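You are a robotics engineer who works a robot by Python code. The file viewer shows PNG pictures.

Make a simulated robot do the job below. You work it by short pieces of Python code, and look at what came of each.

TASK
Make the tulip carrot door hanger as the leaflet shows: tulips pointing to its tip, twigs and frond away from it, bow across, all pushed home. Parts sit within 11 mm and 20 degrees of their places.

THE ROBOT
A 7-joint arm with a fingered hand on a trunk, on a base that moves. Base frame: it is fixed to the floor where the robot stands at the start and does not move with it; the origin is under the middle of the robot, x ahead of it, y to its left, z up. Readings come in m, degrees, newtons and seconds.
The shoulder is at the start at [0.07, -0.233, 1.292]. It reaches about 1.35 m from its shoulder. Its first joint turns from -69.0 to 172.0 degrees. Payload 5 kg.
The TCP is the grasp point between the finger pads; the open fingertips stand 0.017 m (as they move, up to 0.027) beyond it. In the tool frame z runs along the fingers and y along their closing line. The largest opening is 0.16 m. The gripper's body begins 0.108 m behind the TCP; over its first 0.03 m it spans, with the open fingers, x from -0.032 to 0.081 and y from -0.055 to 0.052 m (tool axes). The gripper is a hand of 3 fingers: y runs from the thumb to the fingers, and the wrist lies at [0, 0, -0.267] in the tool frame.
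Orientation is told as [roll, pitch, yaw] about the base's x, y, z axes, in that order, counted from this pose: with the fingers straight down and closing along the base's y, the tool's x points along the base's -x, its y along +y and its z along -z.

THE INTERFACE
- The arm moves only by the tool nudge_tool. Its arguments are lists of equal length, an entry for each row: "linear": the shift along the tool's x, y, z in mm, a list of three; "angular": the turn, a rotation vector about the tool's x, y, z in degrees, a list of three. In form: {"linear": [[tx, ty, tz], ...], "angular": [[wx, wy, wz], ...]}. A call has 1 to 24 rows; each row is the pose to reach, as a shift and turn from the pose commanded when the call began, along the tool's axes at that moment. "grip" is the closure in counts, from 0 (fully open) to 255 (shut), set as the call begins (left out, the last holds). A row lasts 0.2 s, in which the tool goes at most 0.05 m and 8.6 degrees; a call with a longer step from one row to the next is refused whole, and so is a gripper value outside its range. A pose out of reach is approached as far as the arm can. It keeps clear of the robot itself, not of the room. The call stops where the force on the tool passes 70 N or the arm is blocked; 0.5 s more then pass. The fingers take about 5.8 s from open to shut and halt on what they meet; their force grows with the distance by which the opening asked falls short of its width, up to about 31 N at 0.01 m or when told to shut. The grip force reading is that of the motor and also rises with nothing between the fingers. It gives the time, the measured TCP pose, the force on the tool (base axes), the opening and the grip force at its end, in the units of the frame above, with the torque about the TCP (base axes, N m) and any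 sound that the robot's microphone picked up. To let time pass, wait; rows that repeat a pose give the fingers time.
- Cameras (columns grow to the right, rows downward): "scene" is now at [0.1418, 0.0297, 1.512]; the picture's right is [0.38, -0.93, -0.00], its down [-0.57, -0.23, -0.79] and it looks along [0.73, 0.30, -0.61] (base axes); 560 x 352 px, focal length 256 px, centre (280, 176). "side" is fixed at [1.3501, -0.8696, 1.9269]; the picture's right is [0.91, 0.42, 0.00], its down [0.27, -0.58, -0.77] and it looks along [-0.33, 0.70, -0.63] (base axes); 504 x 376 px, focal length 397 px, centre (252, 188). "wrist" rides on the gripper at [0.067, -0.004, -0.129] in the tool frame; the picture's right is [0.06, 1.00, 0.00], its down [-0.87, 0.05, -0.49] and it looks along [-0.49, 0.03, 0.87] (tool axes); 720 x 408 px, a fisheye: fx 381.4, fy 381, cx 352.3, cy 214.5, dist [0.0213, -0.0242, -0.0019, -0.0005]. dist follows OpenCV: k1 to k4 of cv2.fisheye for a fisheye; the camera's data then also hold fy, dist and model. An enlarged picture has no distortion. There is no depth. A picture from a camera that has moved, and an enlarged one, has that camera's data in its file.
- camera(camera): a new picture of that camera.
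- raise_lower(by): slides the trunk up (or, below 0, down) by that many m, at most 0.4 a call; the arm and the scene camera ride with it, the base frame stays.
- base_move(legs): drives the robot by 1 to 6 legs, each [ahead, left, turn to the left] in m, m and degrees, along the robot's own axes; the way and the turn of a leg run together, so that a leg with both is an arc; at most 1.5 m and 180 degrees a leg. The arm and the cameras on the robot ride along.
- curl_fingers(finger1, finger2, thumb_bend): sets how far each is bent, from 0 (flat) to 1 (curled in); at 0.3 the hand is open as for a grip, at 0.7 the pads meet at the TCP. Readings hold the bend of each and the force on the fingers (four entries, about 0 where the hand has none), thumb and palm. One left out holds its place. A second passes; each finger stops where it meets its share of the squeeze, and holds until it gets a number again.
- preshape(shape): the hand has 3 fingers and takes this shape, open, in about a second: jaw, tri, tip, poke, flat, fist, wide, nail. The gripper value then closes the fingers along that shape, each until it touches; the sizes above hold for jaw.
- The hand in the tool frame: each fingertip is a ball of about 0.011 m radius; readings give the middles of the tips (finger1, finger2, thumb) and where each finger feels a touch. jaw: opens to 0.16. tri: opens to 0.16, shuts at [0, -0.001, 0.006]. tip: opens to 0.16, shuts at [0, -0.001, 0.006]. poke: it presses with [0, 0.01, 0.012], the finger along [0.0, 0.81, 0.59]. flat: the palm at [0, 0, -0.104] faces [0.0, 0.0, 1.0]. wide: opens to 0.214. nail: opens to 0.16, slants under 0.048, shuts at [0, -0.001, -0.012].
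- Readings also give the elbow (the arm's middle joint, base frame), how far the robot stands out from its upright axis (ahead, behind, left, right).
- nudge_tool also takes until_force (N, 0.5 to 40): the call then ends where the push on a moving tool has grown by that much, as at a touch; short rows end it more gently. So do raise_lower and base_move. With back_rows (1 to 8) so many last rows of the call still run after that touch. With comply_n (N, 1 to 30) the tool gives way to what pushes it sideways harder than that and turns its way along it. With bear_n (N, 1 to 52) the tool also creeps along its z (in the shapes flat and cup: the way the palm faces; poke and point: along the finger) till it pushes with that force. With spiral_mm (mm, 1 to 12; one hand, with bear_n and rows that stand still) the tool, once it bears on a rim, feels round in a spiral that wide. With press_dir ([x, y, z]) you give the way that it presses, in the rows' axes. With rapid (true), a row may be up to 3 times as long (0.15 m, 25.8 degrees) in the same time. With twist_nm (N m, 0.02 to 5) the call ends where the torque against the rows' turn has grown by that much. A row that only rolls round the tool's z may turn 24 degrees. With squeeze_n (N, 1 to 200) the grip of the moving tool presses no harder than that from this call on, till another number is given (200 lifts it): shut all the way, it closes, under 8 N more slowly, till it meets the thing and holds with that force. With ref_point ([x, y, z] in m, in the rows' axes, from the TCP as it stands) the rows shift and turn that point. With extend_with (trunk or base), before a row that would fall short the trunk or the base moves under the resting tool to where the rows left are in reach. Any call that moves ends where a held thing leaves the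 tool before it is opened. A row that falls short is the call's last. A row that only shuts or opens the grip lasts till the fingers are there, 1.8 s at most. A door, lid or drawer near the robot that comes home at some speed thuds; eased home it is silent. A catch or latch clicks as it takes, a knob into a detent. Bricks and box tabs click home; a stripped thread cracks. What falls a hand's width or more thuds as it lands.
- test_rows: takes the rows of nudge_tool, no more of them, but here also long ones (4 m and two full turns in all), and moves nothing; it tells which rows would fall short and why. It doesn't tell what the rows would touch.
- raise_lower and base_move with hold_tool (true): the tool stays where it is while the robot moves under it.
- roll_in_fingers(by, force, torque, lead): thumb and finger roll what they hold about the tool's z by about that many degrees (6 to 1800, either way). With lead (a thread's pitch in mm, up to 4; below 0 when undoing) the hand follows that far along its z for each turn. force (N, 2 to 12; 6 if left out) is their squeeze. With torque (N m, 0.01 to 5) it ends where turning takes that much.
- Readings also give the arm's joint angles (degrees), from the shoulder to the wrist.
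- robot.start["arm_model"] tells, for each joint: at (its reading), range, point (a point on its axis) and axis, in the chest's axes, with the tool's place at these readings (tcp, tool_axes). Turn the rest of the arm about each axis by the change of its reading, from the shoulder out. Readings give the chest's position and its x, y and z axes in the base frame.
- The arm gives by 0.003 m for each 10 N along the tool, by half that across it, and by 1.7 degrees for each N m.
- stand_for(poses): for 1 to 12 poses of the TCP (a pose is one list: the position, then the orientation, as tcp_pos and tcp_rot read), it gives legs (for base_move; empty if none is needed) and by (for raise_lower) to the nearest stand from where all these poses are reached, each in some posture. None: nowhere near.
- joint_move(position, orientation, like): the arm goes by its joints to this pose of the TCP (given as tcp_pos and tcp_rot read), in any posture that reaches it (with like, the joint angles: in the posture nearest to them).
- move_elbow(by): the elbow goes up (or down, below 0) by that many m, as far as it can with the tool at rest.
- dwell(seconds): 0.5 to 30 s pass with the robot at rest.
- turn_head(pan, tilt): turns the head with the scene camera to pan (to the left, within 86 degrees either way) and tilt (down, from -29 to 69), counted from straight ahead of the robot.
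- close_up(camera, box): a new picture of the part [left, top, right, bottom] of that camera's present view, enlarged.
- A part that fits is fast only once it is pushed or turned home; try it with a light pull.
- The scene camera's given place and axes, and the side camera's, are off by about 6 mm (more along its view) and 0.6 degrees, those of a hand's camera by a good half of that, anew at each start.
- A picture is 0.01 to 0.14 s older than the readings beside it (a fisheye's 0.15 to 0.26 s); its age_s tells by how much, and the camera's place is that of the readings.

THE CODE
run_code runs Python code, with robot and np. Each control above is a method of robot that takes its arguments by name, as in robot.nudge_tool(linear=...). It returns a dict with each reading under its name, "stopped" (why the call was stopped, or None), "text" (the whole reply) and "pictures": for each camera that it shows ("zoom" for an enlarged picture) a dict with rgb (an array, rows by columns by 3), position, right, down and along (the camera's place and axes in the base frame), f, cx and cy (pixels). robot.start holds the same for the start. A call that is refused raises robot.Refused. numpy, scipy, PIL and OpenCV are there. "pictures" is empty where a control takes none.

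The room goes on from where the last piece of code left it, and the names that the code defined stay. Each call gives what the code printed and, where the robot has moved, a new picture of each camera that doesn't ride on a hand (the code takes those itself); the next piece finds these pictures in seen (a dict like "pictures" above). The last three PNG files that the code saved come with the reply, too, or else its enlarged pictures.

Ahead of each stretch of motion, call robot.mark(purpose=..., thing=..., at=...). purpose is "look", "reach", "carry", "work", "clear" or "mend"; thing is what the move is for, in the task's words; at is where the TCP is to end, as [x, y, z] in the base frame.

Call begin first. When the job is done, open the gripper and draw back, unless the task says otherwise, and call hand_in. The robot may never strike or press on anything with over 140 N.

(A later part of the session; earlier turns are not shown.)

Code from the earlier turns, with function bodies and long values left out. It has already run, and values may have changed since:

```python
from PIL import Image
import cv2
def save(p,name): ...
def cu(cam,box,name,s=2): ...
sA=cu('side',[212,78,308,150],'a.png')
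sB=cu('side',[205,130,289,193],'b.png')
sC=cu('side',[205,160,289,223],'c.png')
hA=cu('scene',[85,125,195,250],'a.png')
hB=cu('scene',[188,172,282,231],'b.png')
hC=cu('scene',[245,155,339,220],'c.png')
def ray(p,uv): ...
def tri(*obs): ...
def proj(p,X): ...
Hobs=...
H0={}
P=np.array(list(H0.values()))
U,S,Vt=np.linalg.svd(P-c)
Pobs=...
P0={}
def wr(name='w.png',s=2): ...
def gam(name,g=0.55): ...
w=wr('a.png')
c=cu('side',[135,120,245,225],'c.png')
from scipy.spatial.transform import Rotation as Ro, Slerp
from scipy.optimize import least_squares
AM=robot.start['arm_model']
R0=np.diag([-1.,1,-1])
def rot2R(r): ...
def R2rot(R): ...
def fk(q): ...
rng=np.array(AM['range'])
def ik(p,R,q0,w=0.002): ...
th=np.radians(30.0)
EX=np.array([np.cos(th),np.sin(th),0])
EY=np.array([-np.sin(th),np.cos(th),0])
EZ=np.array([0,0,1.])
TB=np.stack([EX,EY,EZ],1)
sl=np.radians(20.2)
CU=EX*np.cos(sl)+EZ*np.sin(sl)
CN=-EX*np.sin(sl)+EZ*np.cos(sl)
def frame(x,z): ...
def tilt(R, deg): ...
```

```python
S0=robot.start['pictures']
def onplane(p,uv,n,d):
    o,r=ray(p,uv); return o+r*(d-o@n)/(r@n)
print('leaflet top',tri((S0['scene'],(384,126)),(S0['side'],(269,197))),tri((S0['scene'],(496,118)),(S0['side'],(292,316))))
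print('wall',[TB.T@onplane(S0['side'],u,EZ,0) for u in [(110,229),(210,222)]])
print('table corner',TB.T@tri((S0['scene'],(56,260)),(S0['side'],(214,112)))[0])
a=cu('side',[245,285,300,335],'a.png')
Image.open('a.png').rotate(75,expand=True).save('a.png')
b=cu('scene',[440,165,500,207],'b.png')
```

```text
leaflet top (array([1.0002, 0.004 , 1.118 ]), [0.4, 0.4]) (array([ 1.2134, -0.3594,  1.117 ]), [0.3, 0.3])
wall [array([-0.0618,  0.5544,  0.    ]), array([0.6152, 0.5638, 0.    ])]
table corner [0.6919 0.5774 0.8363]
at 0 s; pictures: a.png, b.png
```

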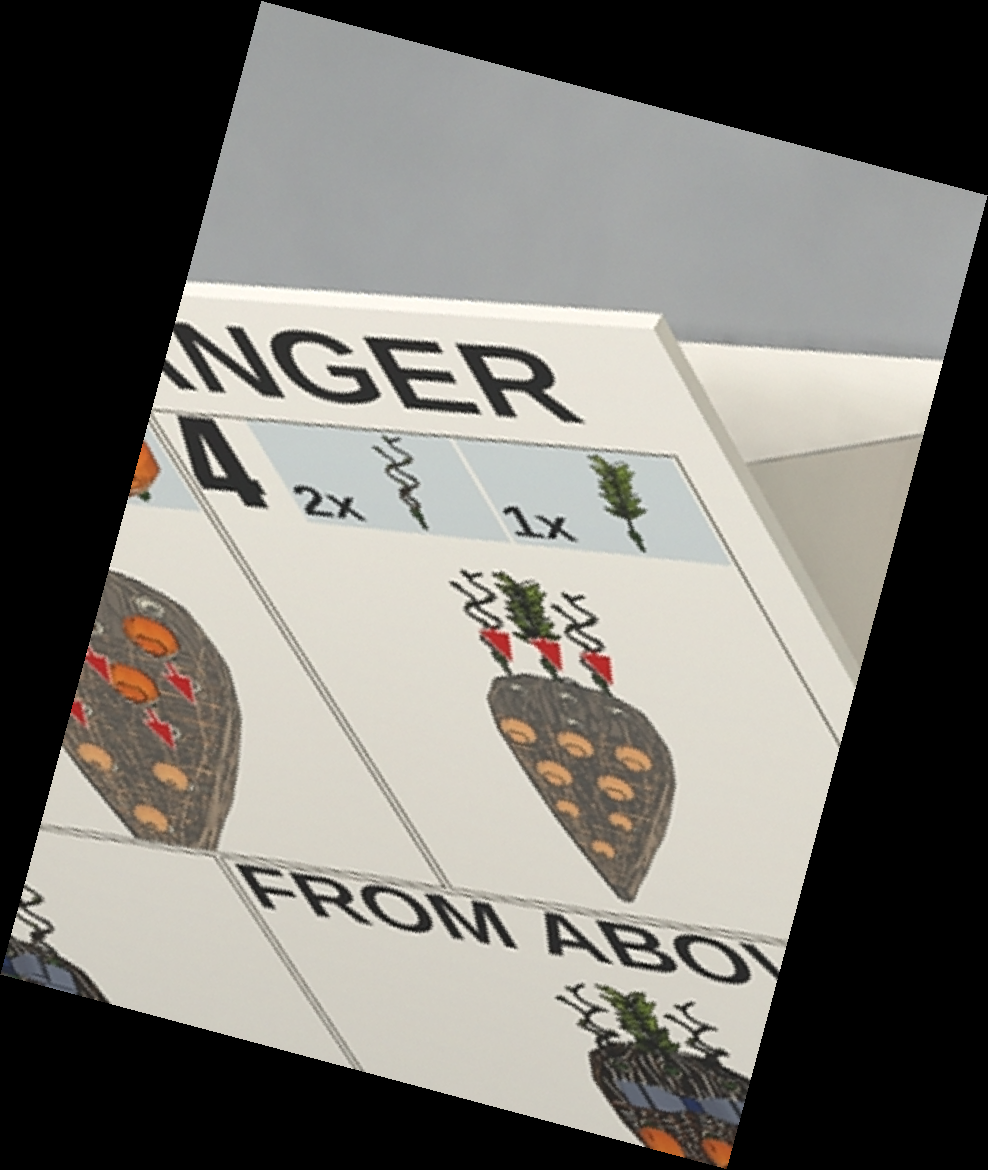

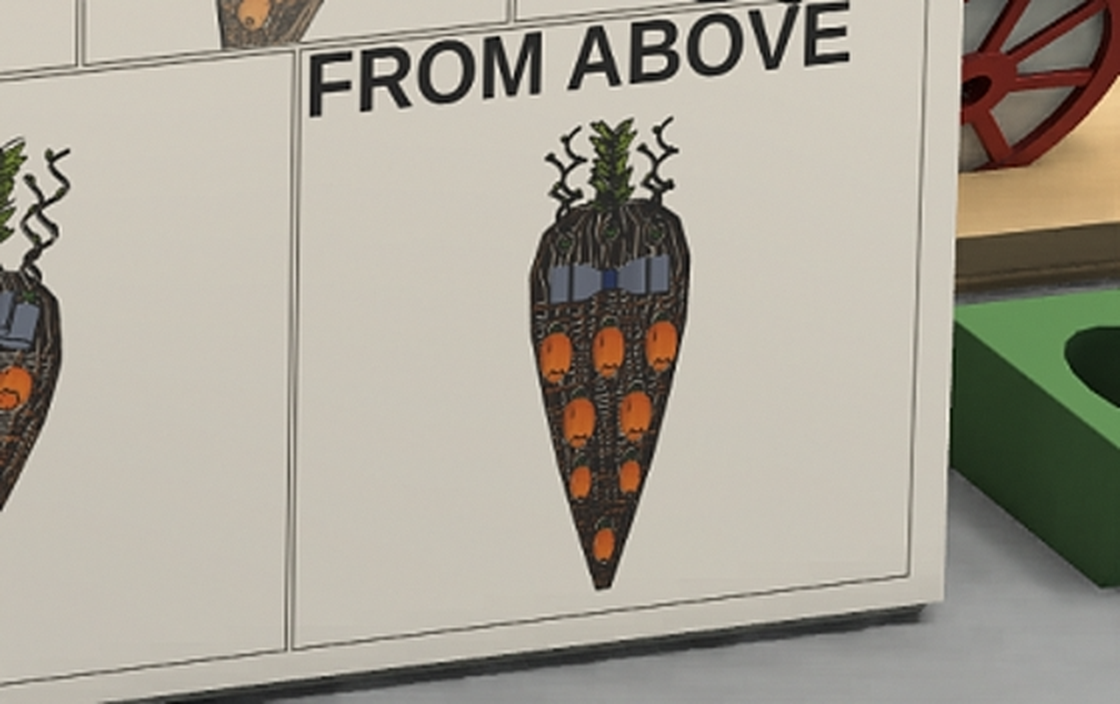

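```python
ST={}
def upd(r,show=True):
    ST.update({k:v for k,v in r.items() if k!='pictures'})
    if show:
        print('t',r['clock'],'stop',r['stopped'],'tcp',np.array(r['tcp_pos']),r['tcp_rot'],'F',r['wrist_force'],'M',r['moment'],'gap',r['finger_gap'],'gf',r['grip_force'],'q',r['joint angles'])
    return r
robot.mark(purpose='reach',thing='tulips in the rack',at=[0.82,0.53,1.17])
r=upd(robot.base_move(legs=[[0.09,0.24,30]]));print(r['text'])
robot.mark(purpose='look',thing='rack and carrot',at=list(r['tcp_pos']))
r=upd(robot.turn_head(pan=-8,tilt=46))
robot.mark(purpose='reach',thing='small tulip',at=list(P0['B3']+EZ*0.02))
r=upd(robot.preshape(shape='tip'));print(r['text'])
w1=wr('a.png')
```

```text
t 2.5 stop None tcp [0.7803 0.5334 1.1733] [0.3, 0.1, 29.7] F [-0.1, -0.7, -0.1] M [-0.01, -0.02, 0.0] gap 0.1599 gf 0.1 q [121.9, 27.6, -109.9, 94.4, -83.8, 27.3, 63.4]
clock: 2.5
tcp_pos: [0.7803, 0.5334, 1.1733]
tcp_rot: [0.3, 0.1, 29.7]
wrist_force: [-0.1, -0.7, -0.1]
moment: [-0.01, -0.02, 0.0]
finger_gap: 0.1599
grip_force: 0.1
shape: jaw
bend: [0.3, 0.3, 0.3]
finger forces: [0.1, 0.0, 0.0, 0.0, 0.0, 0.0]
fingertips: [[0.0141, 0.0897, 0.0066], [-0.0149, 0.0902, 0.0066], [-0.0004, -0.092, 0.0046]]
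joint angles: [121.9, 27.6, -109.9, 94.4, -83.8, 27.3, 63.4]
elbow: [0.6982, 0.1079, 1.552]
trunk travel left (down, up): [-0.682, 0.258]
robot x, y, heading: [0.0252, 0.2509, 29.6]
stands out: [0.859, 0.28, 0.28, 0.56]
chest position: [0.033, 0.2525, 1.2901]
chest axes: [[0.8677, 0.4971, -0.0048], [-0.4971, 0.8677, 0.0031], [0.0057, -0.0003, 1.0]]
head pan, tilt: [22.2, 37.5]
t 3.8 stop None tcp [0.7805 0.5332 1.1732] [0.3, 0.1, 29.7] F [0.6, -0.3, -0.4] M [-0.04, 0.03, -0.02] gap 0.1599 gf 0.0 q [121.9, 27.5, -109.9, 94.4, -83.8, 27.4, 63.4]
t 4.7 stop None tcp [0.7805 0.5332 1.1732] [0.3, 0.1, 29.7] F [-0.6, -0.6, -0.2] M [-0.01, -0.02, 0.03] gap 0.1599 gf 0.1 q [121.9, 27.6, -109.9, 94.4, -83.8, 27.4, 63.4]
clock: 4.7
tcp_pos: [0.7805, 0.5332, 1.1732]
tcp_rot: [0.3, 0.1, 29.7]
wrist_force: [-0.6, -0.6, -0.2]
moment: [-0.01, -0.02, 0.03]
finger_gap: 0.1599
grip_force: 0.1
shape: tip
bend: [0.3, 0.3, 0.3]
finger forces: [0.0, 0.1, 0.1, 0.1, 0.0, 0.0]
fingertips: [[0.0141, 0.0897, 0.0066], [-0.0149, 0.0902, 0.0066], [-0.0004, -0.092, 0.0046]]
joint angles: [121.9, 27.6, -109.9, 94.4, -83.8, 27.4, 63.4]
elbow: [0.6982, 0.1079, 1.552]
trunk travel left (down, up): [-0.682, 0.258]
robot x, y, heading: [0.0252, 0.2507, 29.6]
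stands out: [0.86, 0.28, 0.28, 0.56]
chest position: [0.0332, 0.2521, 1.2901]
chest axes: [[0.8678, 0.4969, -0.0048], [-0.4968, 0.8678, 0.0032], [0.0058, -0.0004, 1.0]]
head pan, tilt: [-8.1, 45.9]
at 5 s; pictures: scene, side, a.png
```

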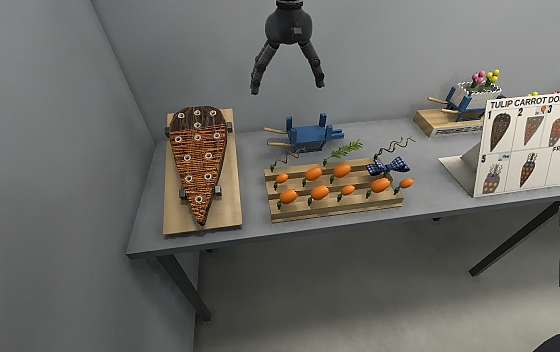

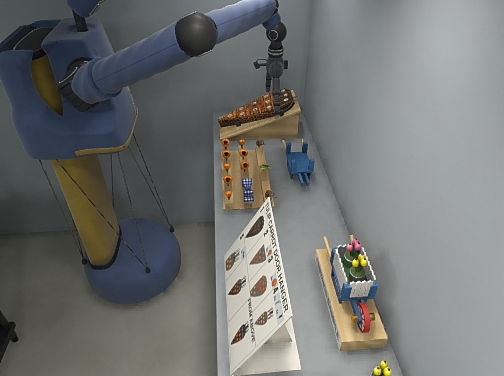

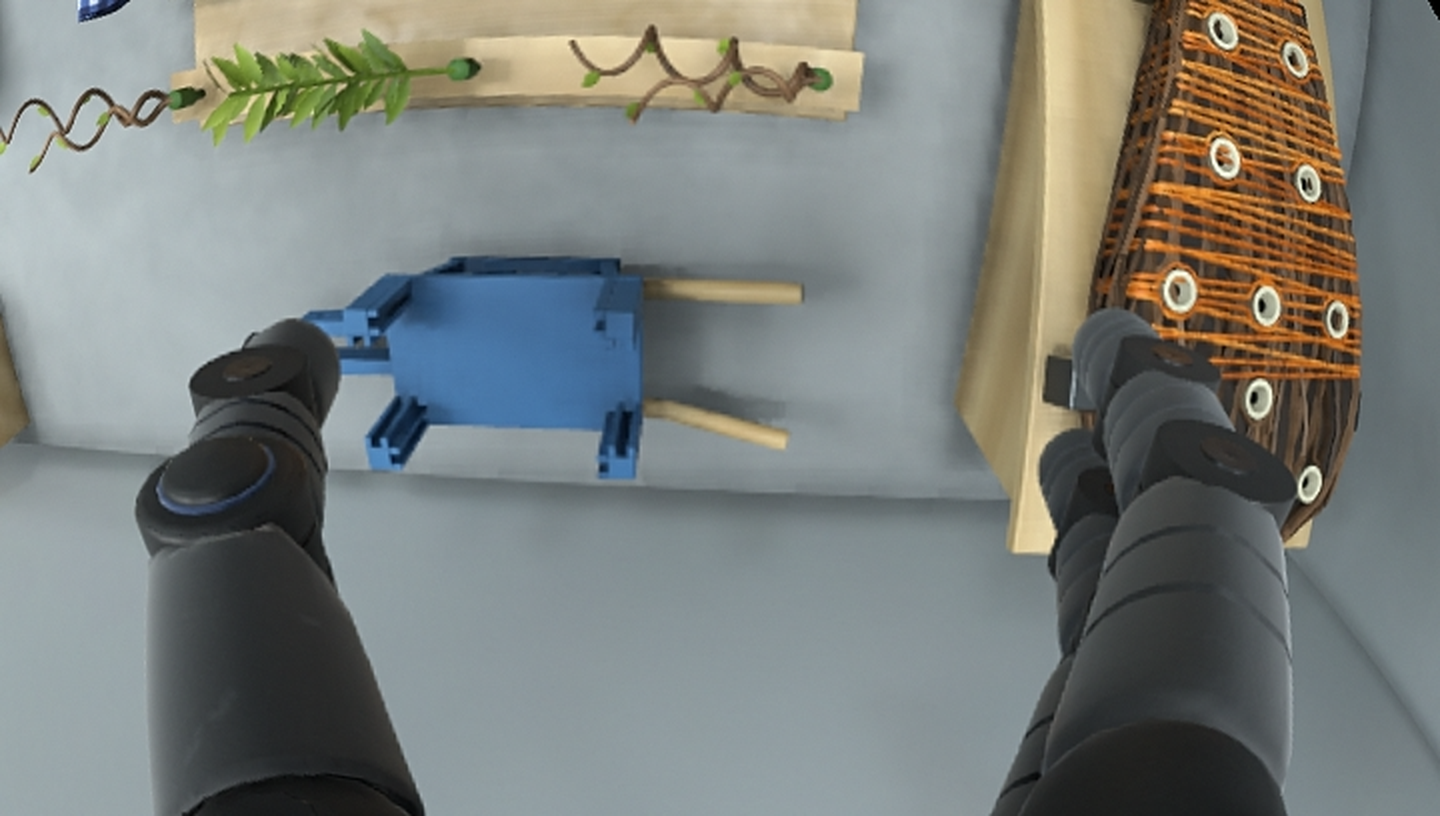

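```python
def cam(c):
    p=robot.camera(camera=c)['pictures'][c]; p['s']=1; return p
def zoomat(c,X,z=6,name=None,s=2,base=None):
    b=base or cam(c); h,w=b['rgb'].shape[:2]; u,v=proj(b,X)/b.get('s',1)
    bw,bh=w/z,h/z
    l=float(np.clip(u-bw/2,0,w-bw));t=float(np.clip(v-bh/2,0,h-bh))
    p=robot.close_up(camera=c,box=[l,t,l+bw,t+bh])['pictures']['zoom'];p['s']=s;p['cam']=c
    p['tcp']=np.array(ST['tcp_pos']);p['R']=rot2R(ST['tcp_rot'])
    if name:
        im=Image.fromarray(p['rgb']); im.resize((im.width*s,im.height*s),Image.LANCZOS).save(name)
    return p
wa=zoomat('wrist',H0['u_c'],4,'a.png')
hb=zoomat('scene',(P0['B3']+P0['T2'])/2+EZ*0.04,6,'b.png')
hc=zoomat('scene',(H0['m_l']+H0['b_r'])/2,6,'c.png')
print({k:v for k,v in wa.items() if k!='rgb'});print({k:v for k,v in hb.items() if k!='rgb'})
```

```text
{'position': array([0.7278, 0.4956, 1.3029]), 'right': array([-0.5502,  0.835 ,  0.0028]), 'down': array([0.7286, 0.4785, 0.4902]), 'along': array([ 0.408 ,  0.2717, -0.8716]), 'f': 725.9, 'cx': -387.7, 'cy': 520.8, 'age_s': 0.23, 's': 2, 'cam': 'wrist', 'tcp': array([0.7805, 0.5332, 1.1732]), 'R': array([[-0.8686, -0.4954, -0.0041],
       [-0.4955,  0.8686,  0.0037],
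       [ 0.0017,  0.0052, -1.    ]])}
{'position': array([0.1554, 0.3076, 1.4988]), 'right': array([ 0.37  , -0.929 , -0.0025]), 'down': array([-0.6716, -0.2656, -0.6917]), 'along': array([ 0.6419,  0.2576, -0.7222]), 'f': 1532.5, 'cx': 220.0, 'cy': 107.0, 'age_s': 0.05, 's': 2, 'cam': 'scene', 'tcp': array([0.7805, 0.5332, 1.1732]), 'R': array([[-0.8686, -0.4954, -0.0041],
       [-0.4955,  0.8686,  0.0037],
       [ 0.0017,  0.0052, -1.    ]])}
at 5 s; pictures: a.png, b.png, c.png
```

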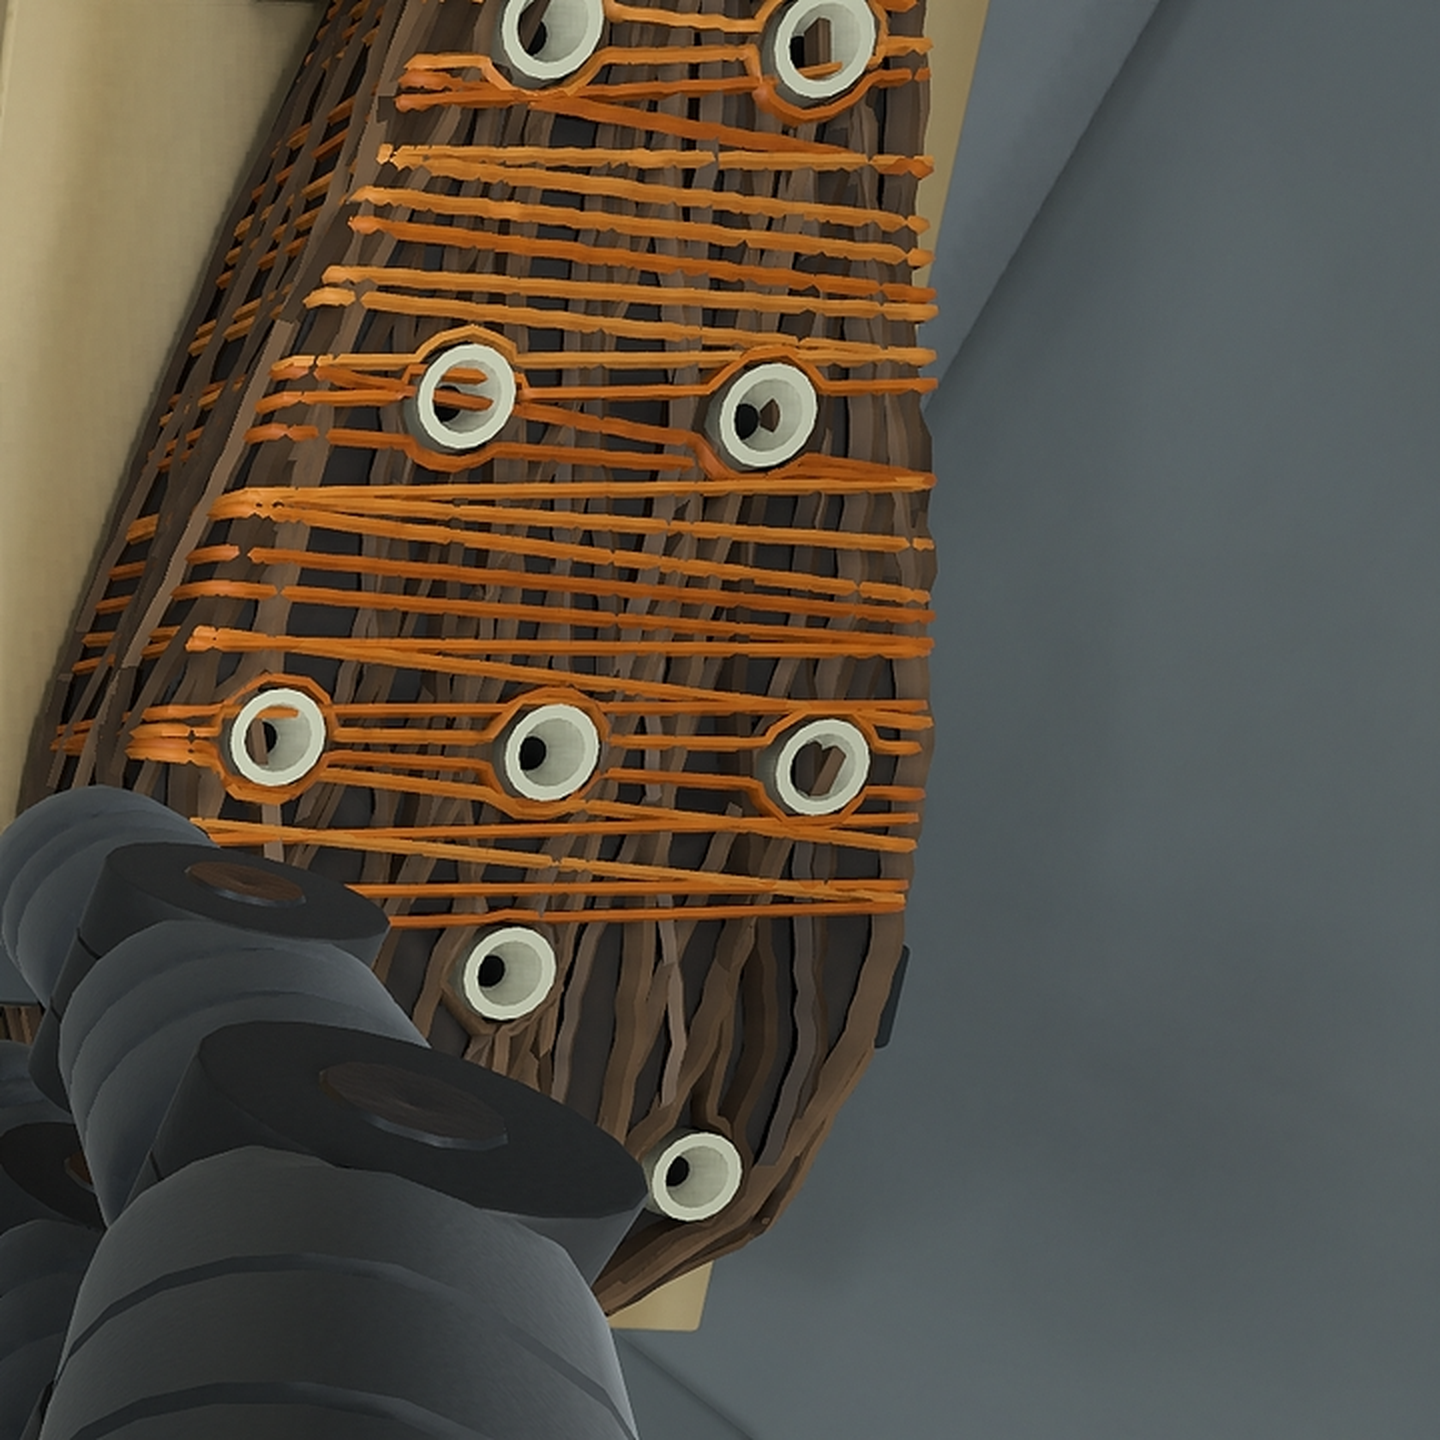

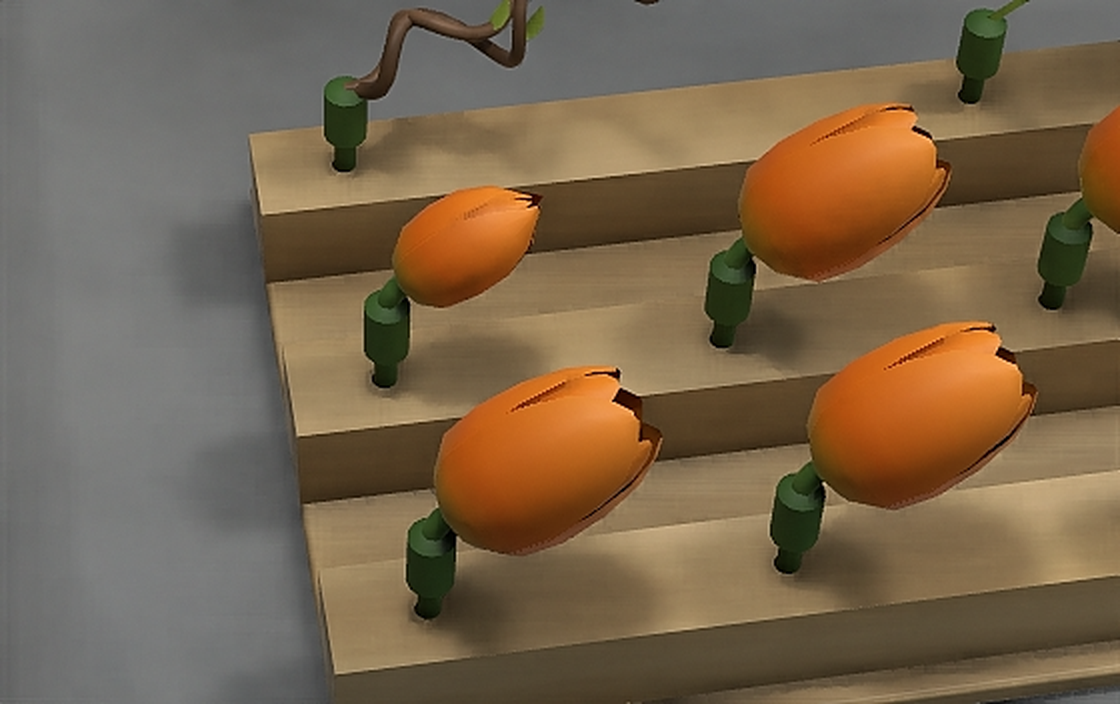

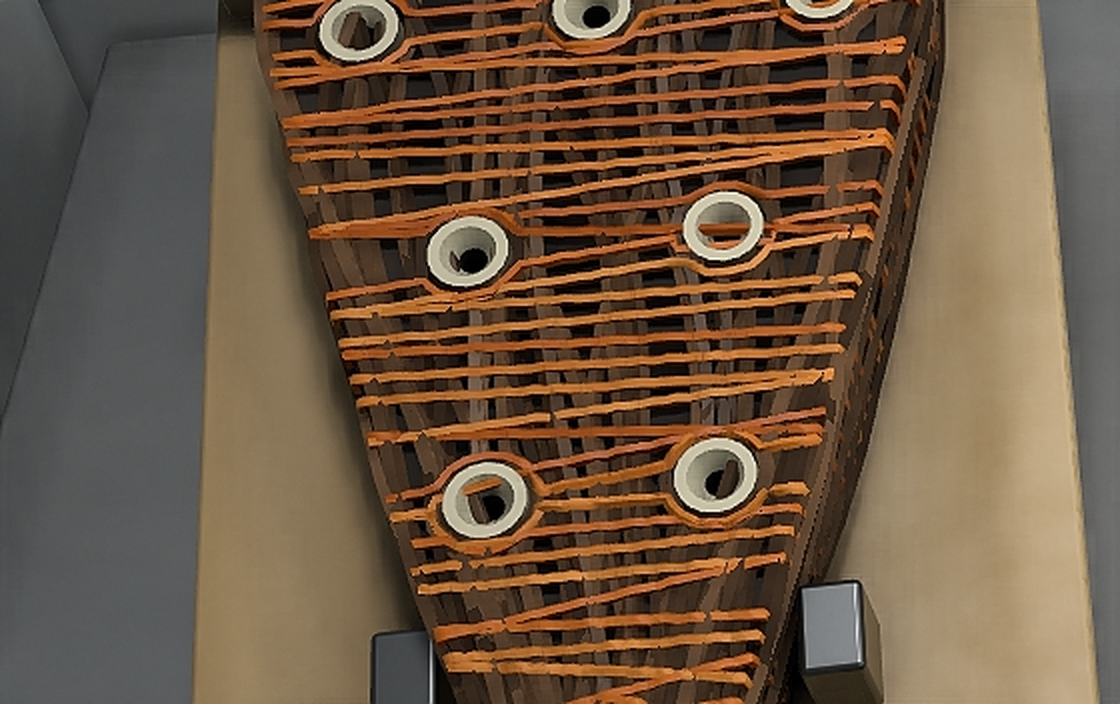

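```python
from scipy.ndimage import map_coordinates, gaussian_filter
from scipy.optimize import minimize
def proj1(p,X): return proj(p,X)/p.get('s',1)
ang=np.linspace(0,2*np.pi,72,endpoint=False)
def circ(X,r,a=None,b=None):
    a=CU if a is None else a;b=EY if b is None else b
    return X+r*(np.outer(np.cos(ang),a)+np.outer(np.sin(ang),b))
def find_ring(p,X,rad=0.014):
    im=p['rgb'].astype(float); g=gaussian_filter(im.min(2),0.7);h,w=g.shape
    c=proj1(p,X)
    rs=[proj1(p,circ(X,r)) for r in (0.0072,0.0083,0.0099,0.0110)]
    px=np.linalg.norm(rs[2]-c,axis=1).max()/0.0099
    if not(0<c[0]<w and 0<c[1]<h): return None
    def sc(d):
        v=[map_coordinates(g,[(r+d)[:,1]-.5,(r+d)[:,0]-.5],order=1,mode='nearest') for r in rs]
        return -(np.mean(np.tanh((v[1]-v[0])/40))+np.mean(np.tanh((v[2]-v[3])/80)))
    st=np.arange(-rad,rad,0.0008)*px
    d0=min(((a,b) for a in st for b in st),key=lambda d:sc(np.array(d)))
    s=minimize(sc,np.array(d0),method='Nelder-Mead',options=dict(initial_simplex=np.array(d0)+np.array([[0,0],[1,0],[0,1]])))
    uv=c+s.x
    if (rs[2]+s.x).min()<0 or (rs[2]+s.x)[:,0].max()>w or (rs[2]+s.x)[:,1].max()>h: return None
    return uv,-s.fun
OBS=[]
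def add_rings(p,grp,H,thr=0.6,rad=0.014):
    for k,X in H.items():
        r=find_ring(p,X,rad)
        if r is None: continue
        print(grp,k,r[0].round(1),round(r[1],2),(r[0]-proj1(p,X)).round(1))
        if r[1]>thr: OBS.append((grp,p,k,r[0]))
add_rings(sA,'side',H0,0.4);add_rings(hA,'head0',H0,0.4);add_rings(wa,'wrist',H0);add_rings(hc,'head',H0)
hd=zoomat('scene',H0['bow'],6,'a.png');add_rings(hd,'head',H0)
he=zoomat('scene',H0['tip'],6);add_rings(he,'head',{'tip':H0['tip']})
hf=zoomat('scene',np.array(ST['tcp_pos']),6,'a.png');gam('a.png')
sf=zoomat('side',np.array(ST['tcp_pos']),6,'b.png');gam('b.png',.7)
wb=zoomat('wrist',(P0['W1']+P0['F'])/2,3,'c.png')
```

```text
side tip [ 93.2 195.9] 0.63 [ 0.7 -2.5]
side b_l [155.5 158.6] 0.64 [ 0.6 -2.2]
side b_r [159.2 185.8] 0.58 [ 0.3 -2.4]
side m_l [221.1 132.1] 0.58 [ 0.6 -1.9]
side m_r [227.  163.2] 0.72 [ 0.6 -1.7]
side u_l [284.6  94.4] 0.62 [ 0.4 -1.7]
side u_c [291.5 122.3] 0.58 [ 0.4 -1.4]
side u_r [298.7 151.4] 0.75 [ 0.  -1.7]
side bow [337.6 105.3] 0.61 [ 0.3 -1.2]
side t_l [372.3  65.9] 0.68 [ 0.5 -1.1]
side t_c [386.1  87.1] 0.69 [ 0.3 -1.1]
side t_r [388.1 113.9] 0.71 [ 0.4 -1.3]
head0 tip [245.5 242.1] 1.1 [1.4 1.9]
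head0 b_l [231.  192.2] 1.0 [1.  1.5]
head0 b_r [280.5 187.5] 1.03 [1.5 1.3]
head0 m_l [238.1 142.9] 1.03 [0.9 1. ]
head0 m_r [292.6 138.2] 1.05 [0.5 1.4]
head0 u_l [225.2  98.9] 0.87 [0.8 0.6]
head0 u_c [274.4  95.2] 0.87 [1. 1.]
head0 u_r [322.8  91.3] 0.89 [0.9 1.1]
head0 bow [280.1  66.4] 0.92 [0.5 1. ]
head0 t_l [244.7  44.3] 0.88 [0.8 0.4]
head0 t_c [285.6  38. ] 0.89 [0.7 0.8]
head0 t_r [324.6  38.8] 0.9 [0.7 1. ]
wrist m_l [384.2 207.6] 1.48 [  0.1 -23.5]
wrist m_r [233.5 198.2] 1.52 [ -3.7 -22.8]
wrist u_l [411.4 383.7] 1.51 [  1.5 -17.6]
wrist u_c [276.  376.3] 1.47 [ -3.2 -17.6]
wrist u_r [139.  368.8] 1.59 [ -6.4 -17.8]
wrist bow [254.9 486.8] 1.47 [ -2.8 -13.7]
wrist t_l [348.5 588.5] 1.45 [-0.3 -9.9]
wrist t_c [247.5 589.3] 0.14 [ 10.  -17.4]
wrist t_r [102.  563.3] 0.11 [-27.9 -25.2]
head b_l [242.2 250.1] 1.25 [14.5  5.8]
head b_r [357.5 237.6] 1.28 [15.5  5.4]
head m_l [233.5 125.7] 1.24 [13.8  4. ]
head m_r [361.5 113. ] 1.33 [12.4  5.2]
head u_l [176.5 264.5] 1.28 [12.9  3.2]
head u_c [292.9 253.7] 1.23 [13.2  3.7]
head u_r [407.7 243.3] 1.39 [12.8  4.2]
head bow [291.6 179.7] 1.25 [11.5  3.8]
head t_l [194.4 122.8] 1.26 [12.   2.2]
head t_c [290.3 105.7] 1.24 [11.6  2.9]
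head t_r [385.2 107.1] 1.25 [11.3  3.4]
head tip [296.3 183.2] 1.25 [16.3  7.2]
at 5 s; pictures: a.png, b.png, c.png
```

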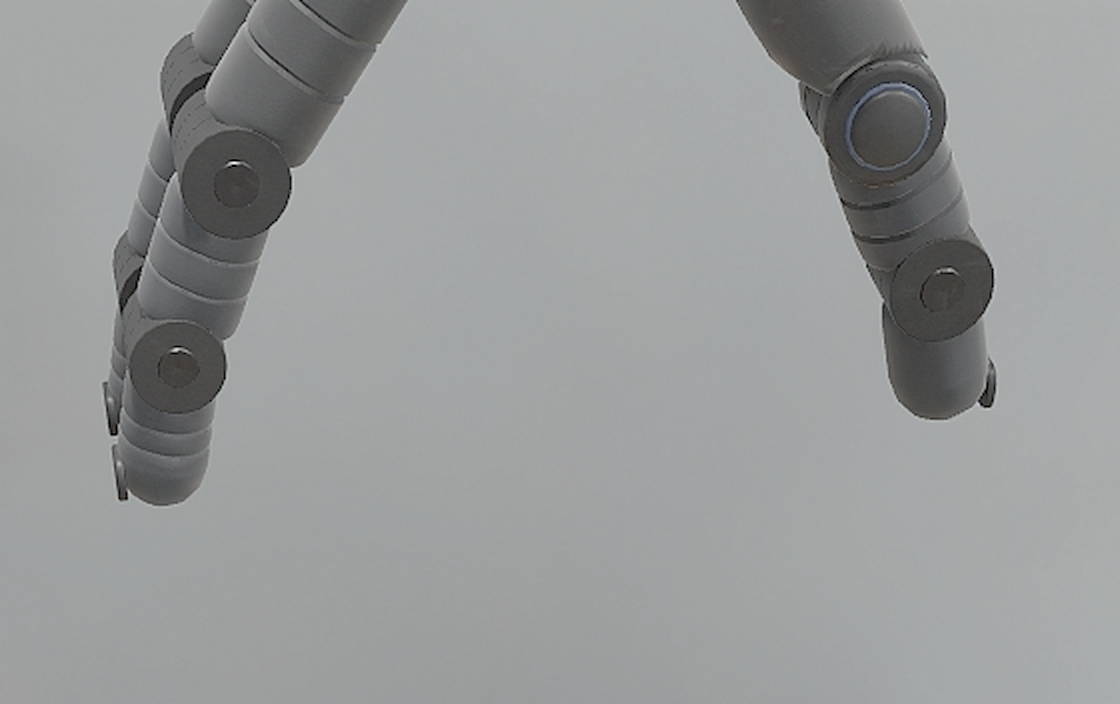

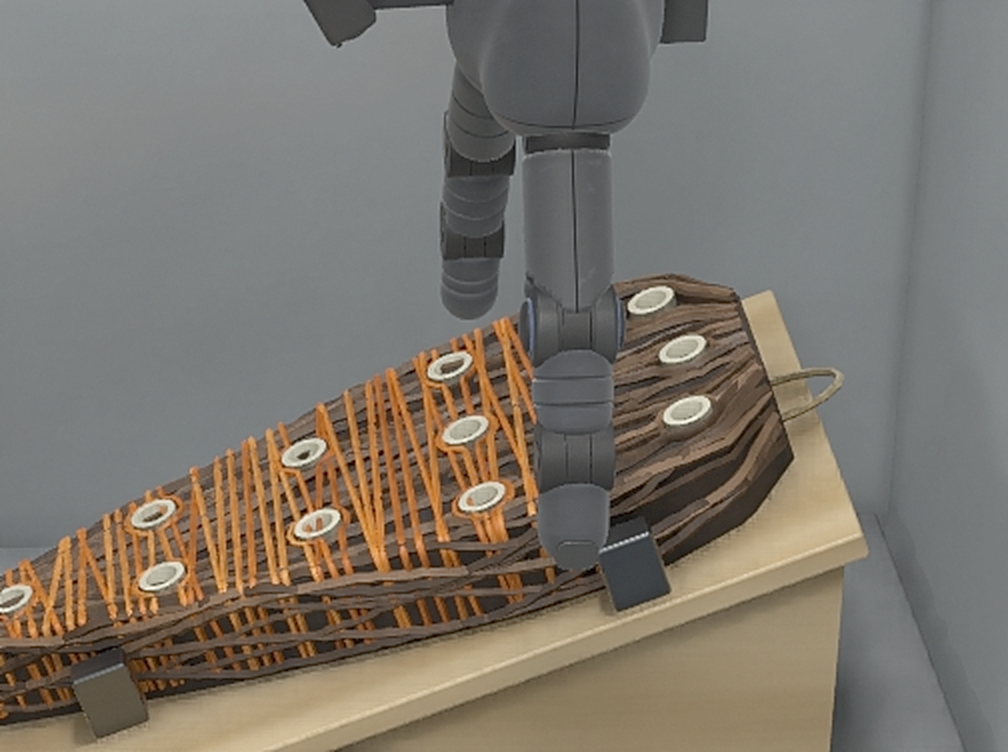

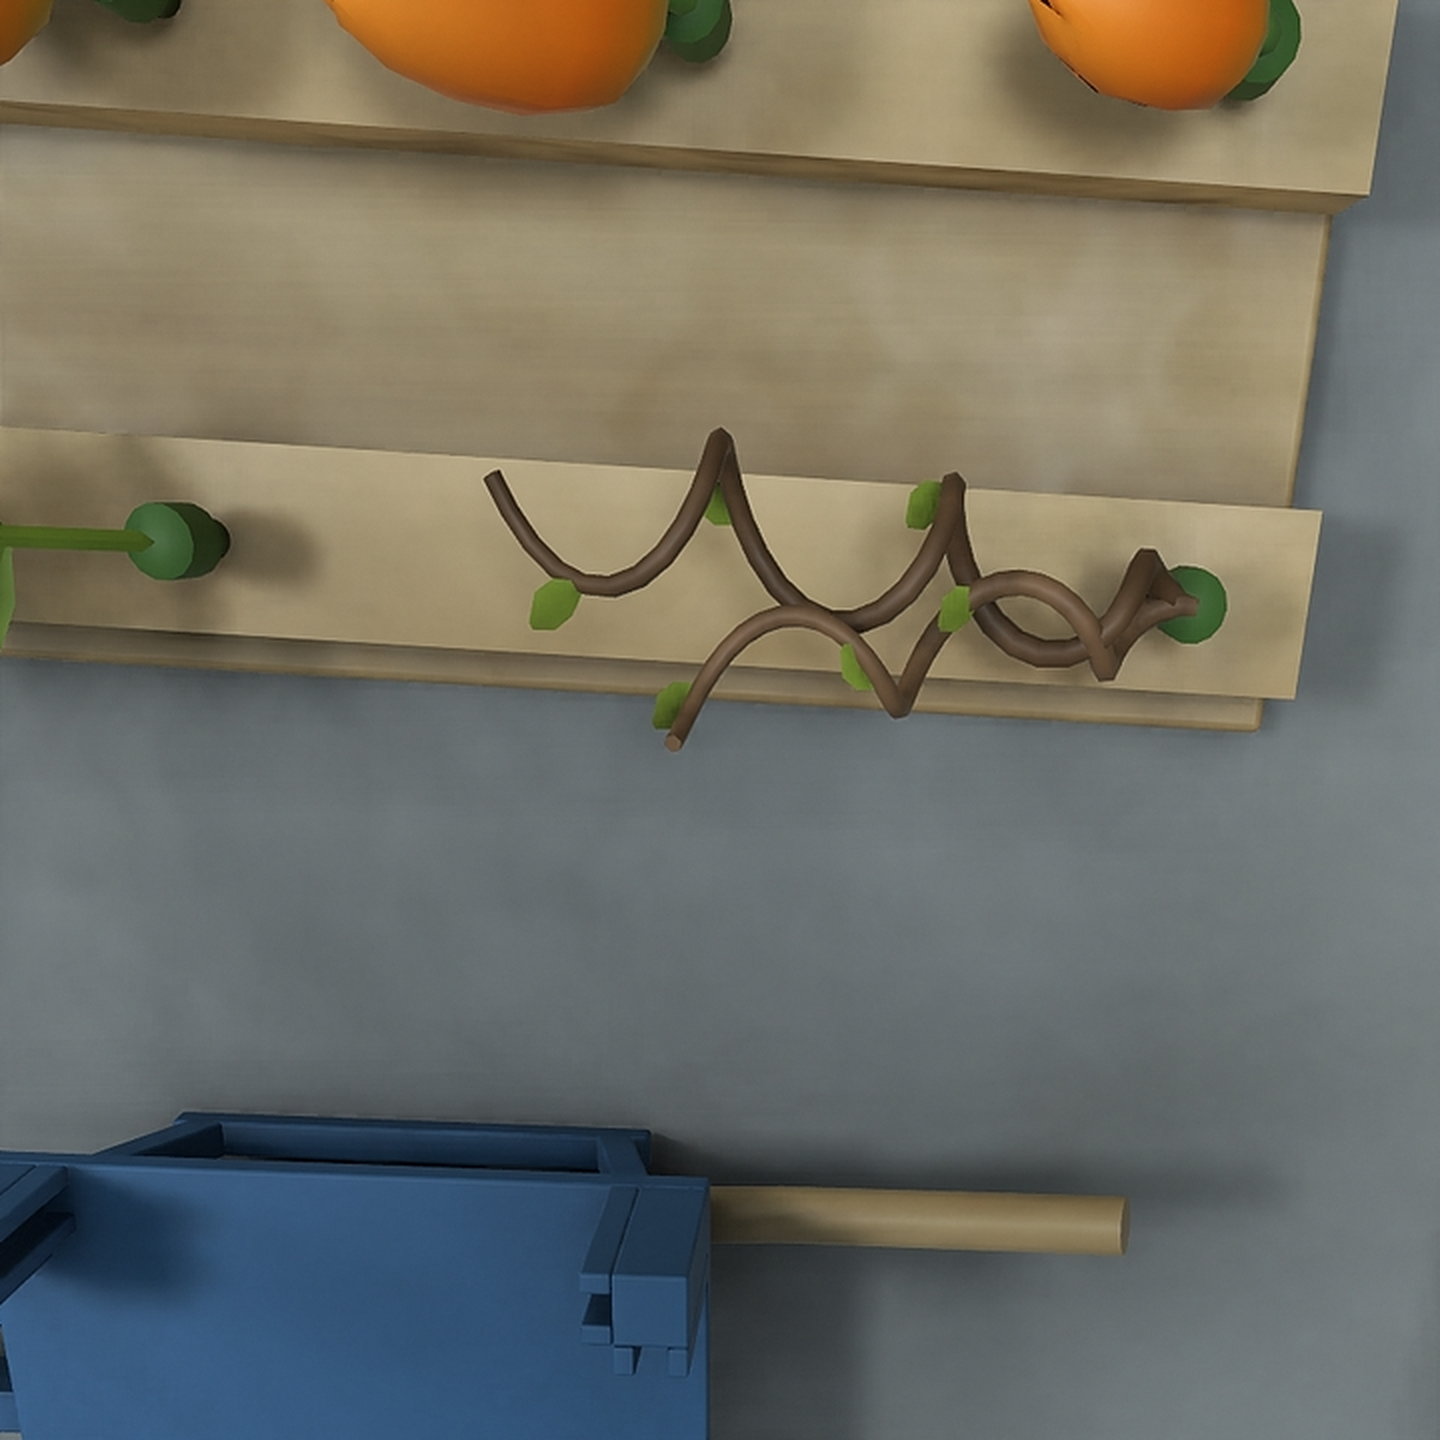

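```python
def addf(grp,p,d):
    for k,uv in d.items(): OBS.append((grp,p,k,np.array(uv,float)/p.get('s',1)))
addf('head',hb,dict(c3fl=(261,215),c3bl=(249,134),c2bl=(283,345),c2fl=(296,437),c1fl=(334,674),c1bl=(319,571),W1top=(344,90),Ftop=(985,24)))
addf('wrist',wb,dict(c3fl=(1322,511),c3bl=(1295,698),c2bl=(1368,195),W1top=(1190,604),Ftop=(160,541)))
addf('head0',hB,dict(c3fl=(134,262),c3bl=(145,196),c2bl=(117,369),c2fl=(105,446),c1fl=(75,645),c1bl=(88,556),W1top=(209,151),Ftop=(797,97)))
addf('side',sB,dict(c3fl=(601,175),c2bl=(481,181),c2fl=(400,185),c1fl=(211,194),c1bl=(292,190)))
def pose(): return np.array(ST['tcp_pos']),rot2R(ST['tcp_rot'])
def tips():
    p,R=pose(); return p+np.array(ST['fingertips'])@R.T
FIX=[]
T=tips()
for g,p,i,uv in [('head',hf,0,(163,460)),('head',hf,2,(937,370)),('side',sf,0,(469,291)),('side',sf,2,(573,534))]:
    FIX.append((g,p,T[i],np.array(uv)/2))
def rows_for(wps,start=None,v=0.042,w=8.0,blend=0.04,acc=2):
    p0,Rs=start or pose()
    Q=[np.zeros(6)]+[np.r_[Rs.T@(p-p0),Ro.from_matrix(Rs.T@R).as_rotvec(degrees=True)] for p,R in wps]
    D=[Q[0]]
    def line(b):
        a=D[-1]; D.extend(a+(b-a)*t for t in np.linspace(0,1,40)[1:])
    for i in range(1,len(Q)-1):
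        la=np.linalg.norm((Q[i]-Q[i-1])[:3]);lb=np.linalg.norm((Q[i+1]-Q[i])[:3])
        bl=blend[i-1] if np.ndim(blend) else blend
        a=Q[i]+(Q[i-1]-Q[i])*min(.5,bl/max(la,1e-6));b=Q[i]+(Q[i+1]-Q[i])*min(.5,bl/max(lb,1e-6))
        line(a);D.extend((1-t)**2*a+2*t*(1-t)*Q[i]+t*t*b for t in np.linspace(0,1,30)[1:])
    line(Q[-1]);D=np.array(D);d=np.diff(D,axis=0)
    s=np.r_[0,np.cumsum(np.maximum(np.linalg.norm(d[:,:3],axis=1)/v,np.linalg.norm(d[:,3:],axis=1)/w)+1e-9)]
    n=1
    while True:
        k=np.arange(n);sp=np.minimum(1,np.minimum(k+1,n-k)/(acc+1))
        if sp.sum()>=s[-1]:break
        n+=1
    t=np.cumsum(sp)/sp.sum()*s[-1]
    X=np.stack([np.interp(t,s,D[:,j]) for j in range(6)],1)
    return (X[:,:3]*1000).round(2).tolist(),X[:,3:].round(3).tolist()
def go(wps,v=0.042,w=8.0,blend=0.04,acc=2,hold=0,start=None,test=False,**kw):
    L,A=rows_for(wps,start,v,w,blend,acc);L+=[L[-1]]*hold;A+=[A[-1]]*hold
    assert len(L)<=24,len(L)
    if test: print(len(L),robot.test_rows(linear=L,angular=A)['text']);return
    r=upd(robot.nudge_tool(linear=L,angular=A,**kw))
    p,R=pose();print('  rows',len(L),'err mm',(TB.T@(p-wps[-1][0])*1000).round(1),'deg',Ro.from_matrix(wps[-1][1].T@R).as_rotvec(degrees=True).round(2))
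    return r
RK=frame(-EY,-EZ)
pre=P0['B3']-EY*0.02+EZ*0.125
go([(pre,RK)],test=True)
robot.mark(purpose='reach',thing='small tulip',at=list(pre-EZ*0.075))
r=go([(pre,RK)],w=6,grip=180);print(r['text'])
w2=wr('a.png')
hf2=zoomat('scene',pose()[0]-EZ*0.02,5,'b.png');gam('b.png',.7)
sf2=zoomat('side',pose()[0]-EZ*0.02,6,'c.png');gam('c.png',.7)
```

```text
14 every row is in reach
fingertips at the last pose, as now bent (base frame): [[0.585, 0.451, 1.004], [0.57, 0.477, 1.004], [0.735, 0.556, 1.005]]
t 9.3 stop None tcp [0.6557 0.5094 1.0105] [0.0, 0.2, 120.1] F [-0.1, 0.3, 0.3] M [0.01, 0.02, 0.03] gap 0.0462 gf 0.1 q [120.8, 26.5, -121.1, 116.2, -64.0, 17.4, -4.1]
  rows 18 err mm [ 0.7 -0.4  2.7] deg [ 0.   0.2 -0.1]
clock: 9.3
tcp_pos: [0.6557, 0.5094, 1.0105]
tcp_rot: [0.0, 0.2, 120.1]
wrist_force: [-0.1, 0.3, 0.3]
moment: [0.01, 0.02, 0.03]
finger_gap: 0.0462
grip_force: 0.1
shape: tip
bend: [0.58, 0.58, 0.59]
finger forces: [0.0, 0.0, 0.0, 0.0, 0.1, 0.0]
fingertips: [[0.0151, 0.0342, 0.0059], [-0.0157, 0.0348, 0.0062], [0.0001, -0.0352, 0.0049]]
joint angles: [120.8, 26.5, -121.1, 116.2, -64.0, 17.4, -4.1]
elbow: [0.704, 0.1204, 1.5395]
joints allow a turn about the tool's z of: [180.0, -170.0]
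trunk travel left (down, up): [-0.682, 0.258]
robot x, y, heading: [0.0252, 0.2507, 29.6]
stands out: [0.76, 0.28, 0.28, 0.552]
chest position: [0.0327, 0.252, 1.29]
chest axes: [[0.8678, 0.4969, -0.0045], [-0.4969, 0.8678, 0.0031], [0.0054, -0.0005, 1.0]]
head pan, tilt: [-8.1, 45.9]
at 9 s; pictures: scene, side, a.png, b.png, c.png
```

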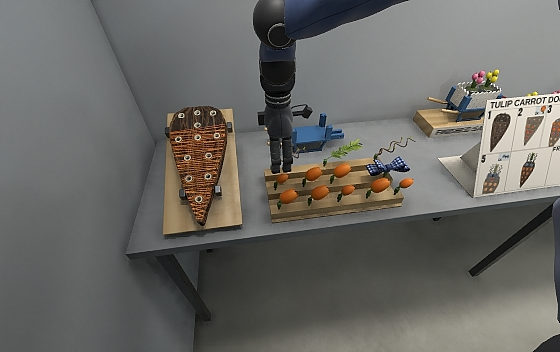

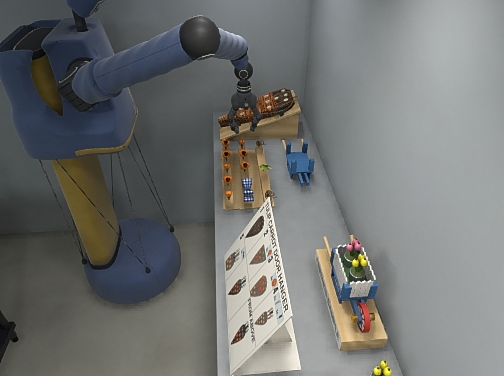

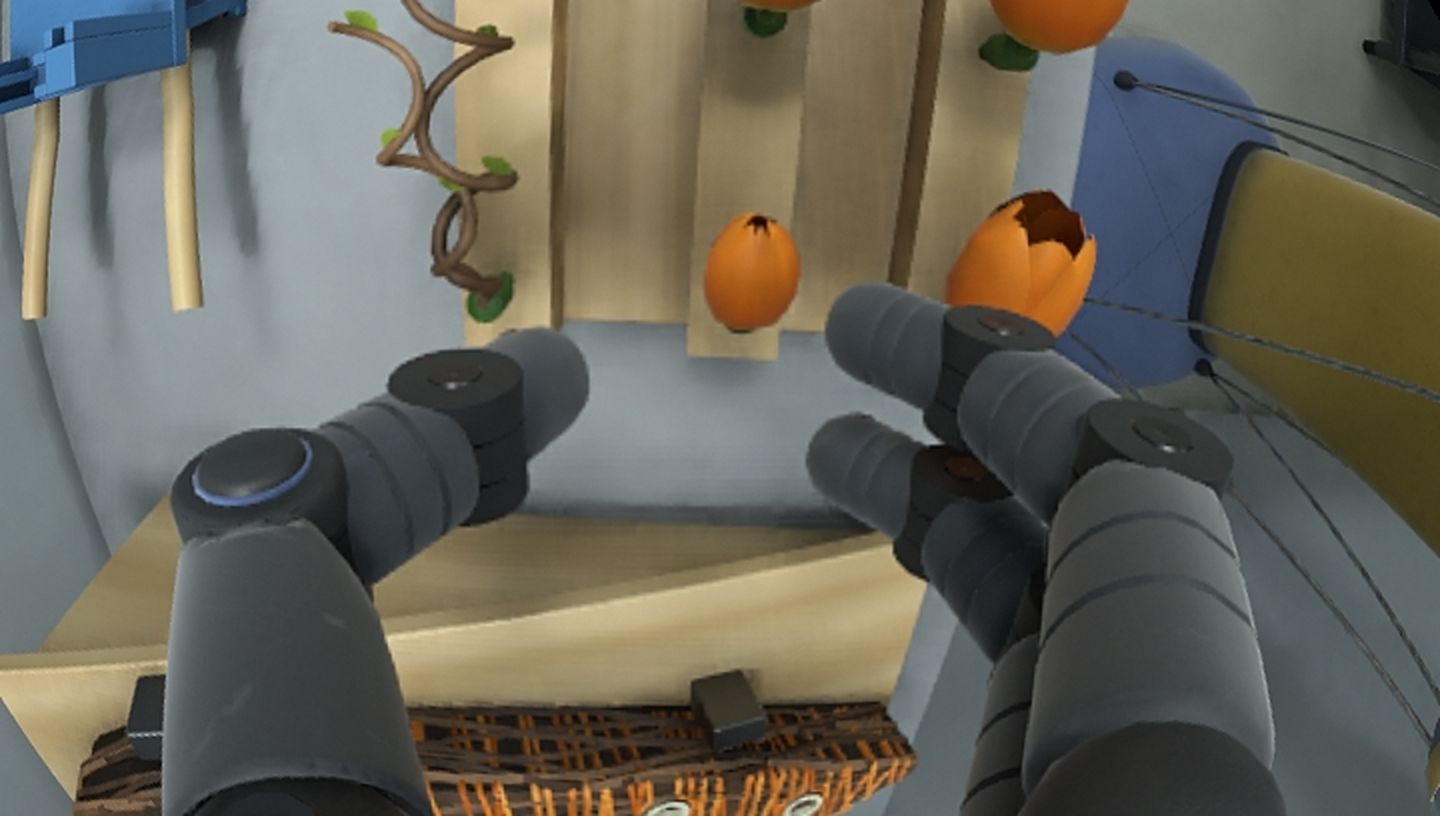

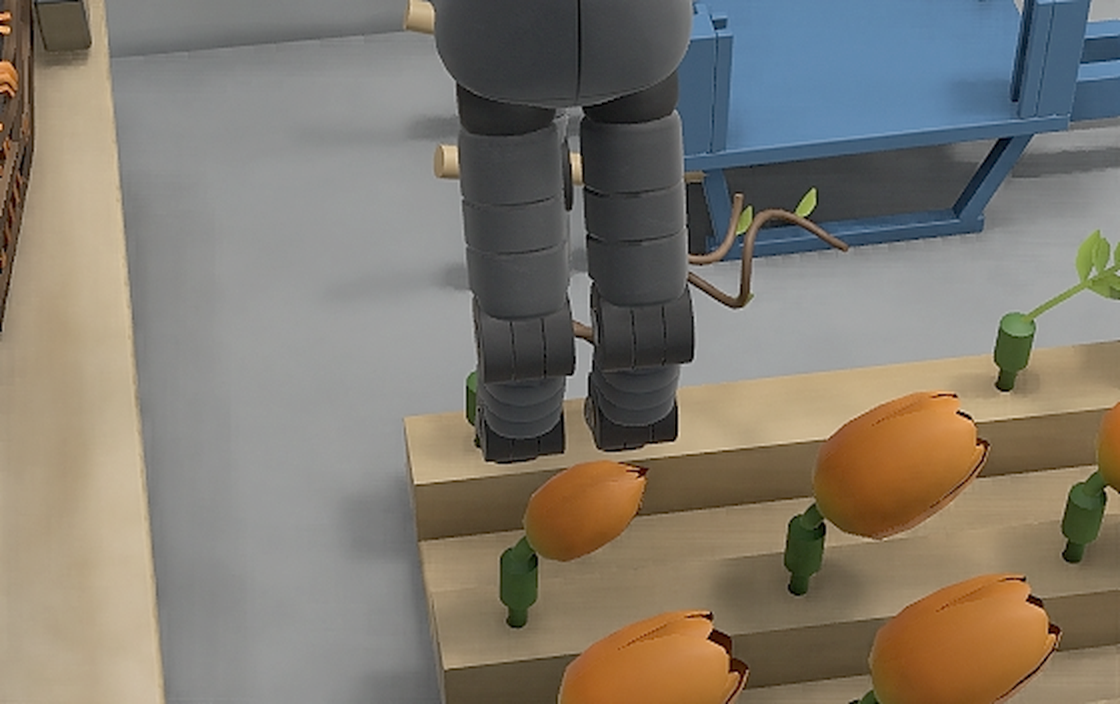

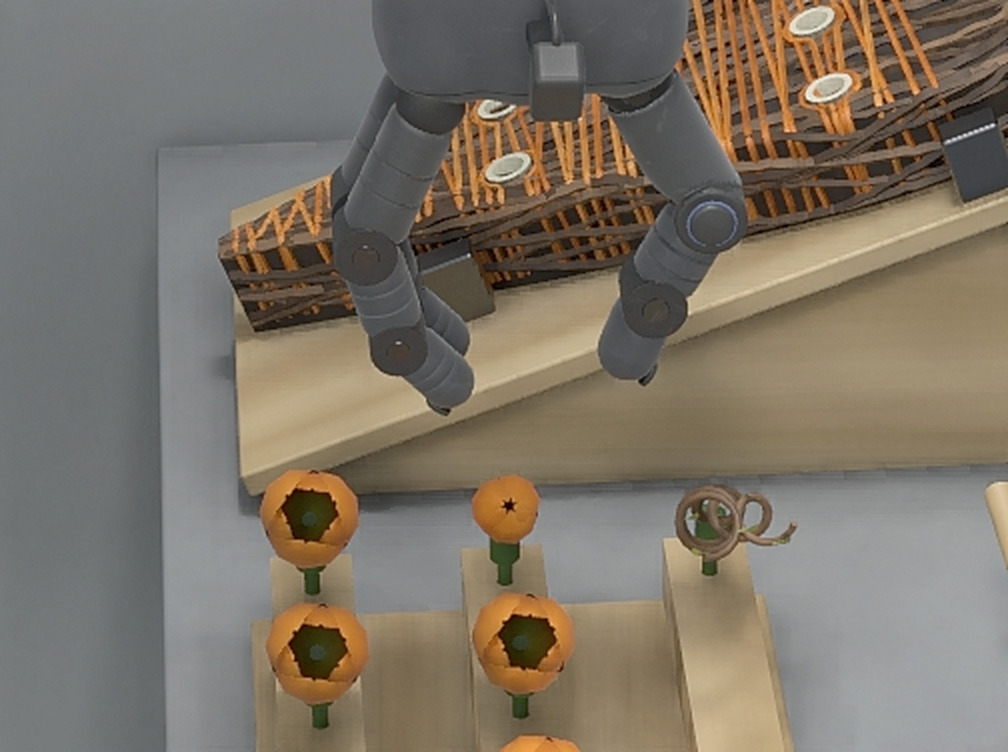

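```python
wc=zoomat('wrist',pose()[0]-EZ*0.01-EY*0.01,2.6,'a.png');gam('a.png',.75)
wd=zoomat('wrist',H0['b_r'],2.6,'b.png')
hg=zoomat('scene',P0['T3']+EZ*0.04+EX*0.06-EY*0.04,5,'c.png')
print(wc['f'],wd['f'],hg['f'])
```

```text
914.6 854.5 1278.0
at 9 s; pictures: a.png, b.png, c.png
```

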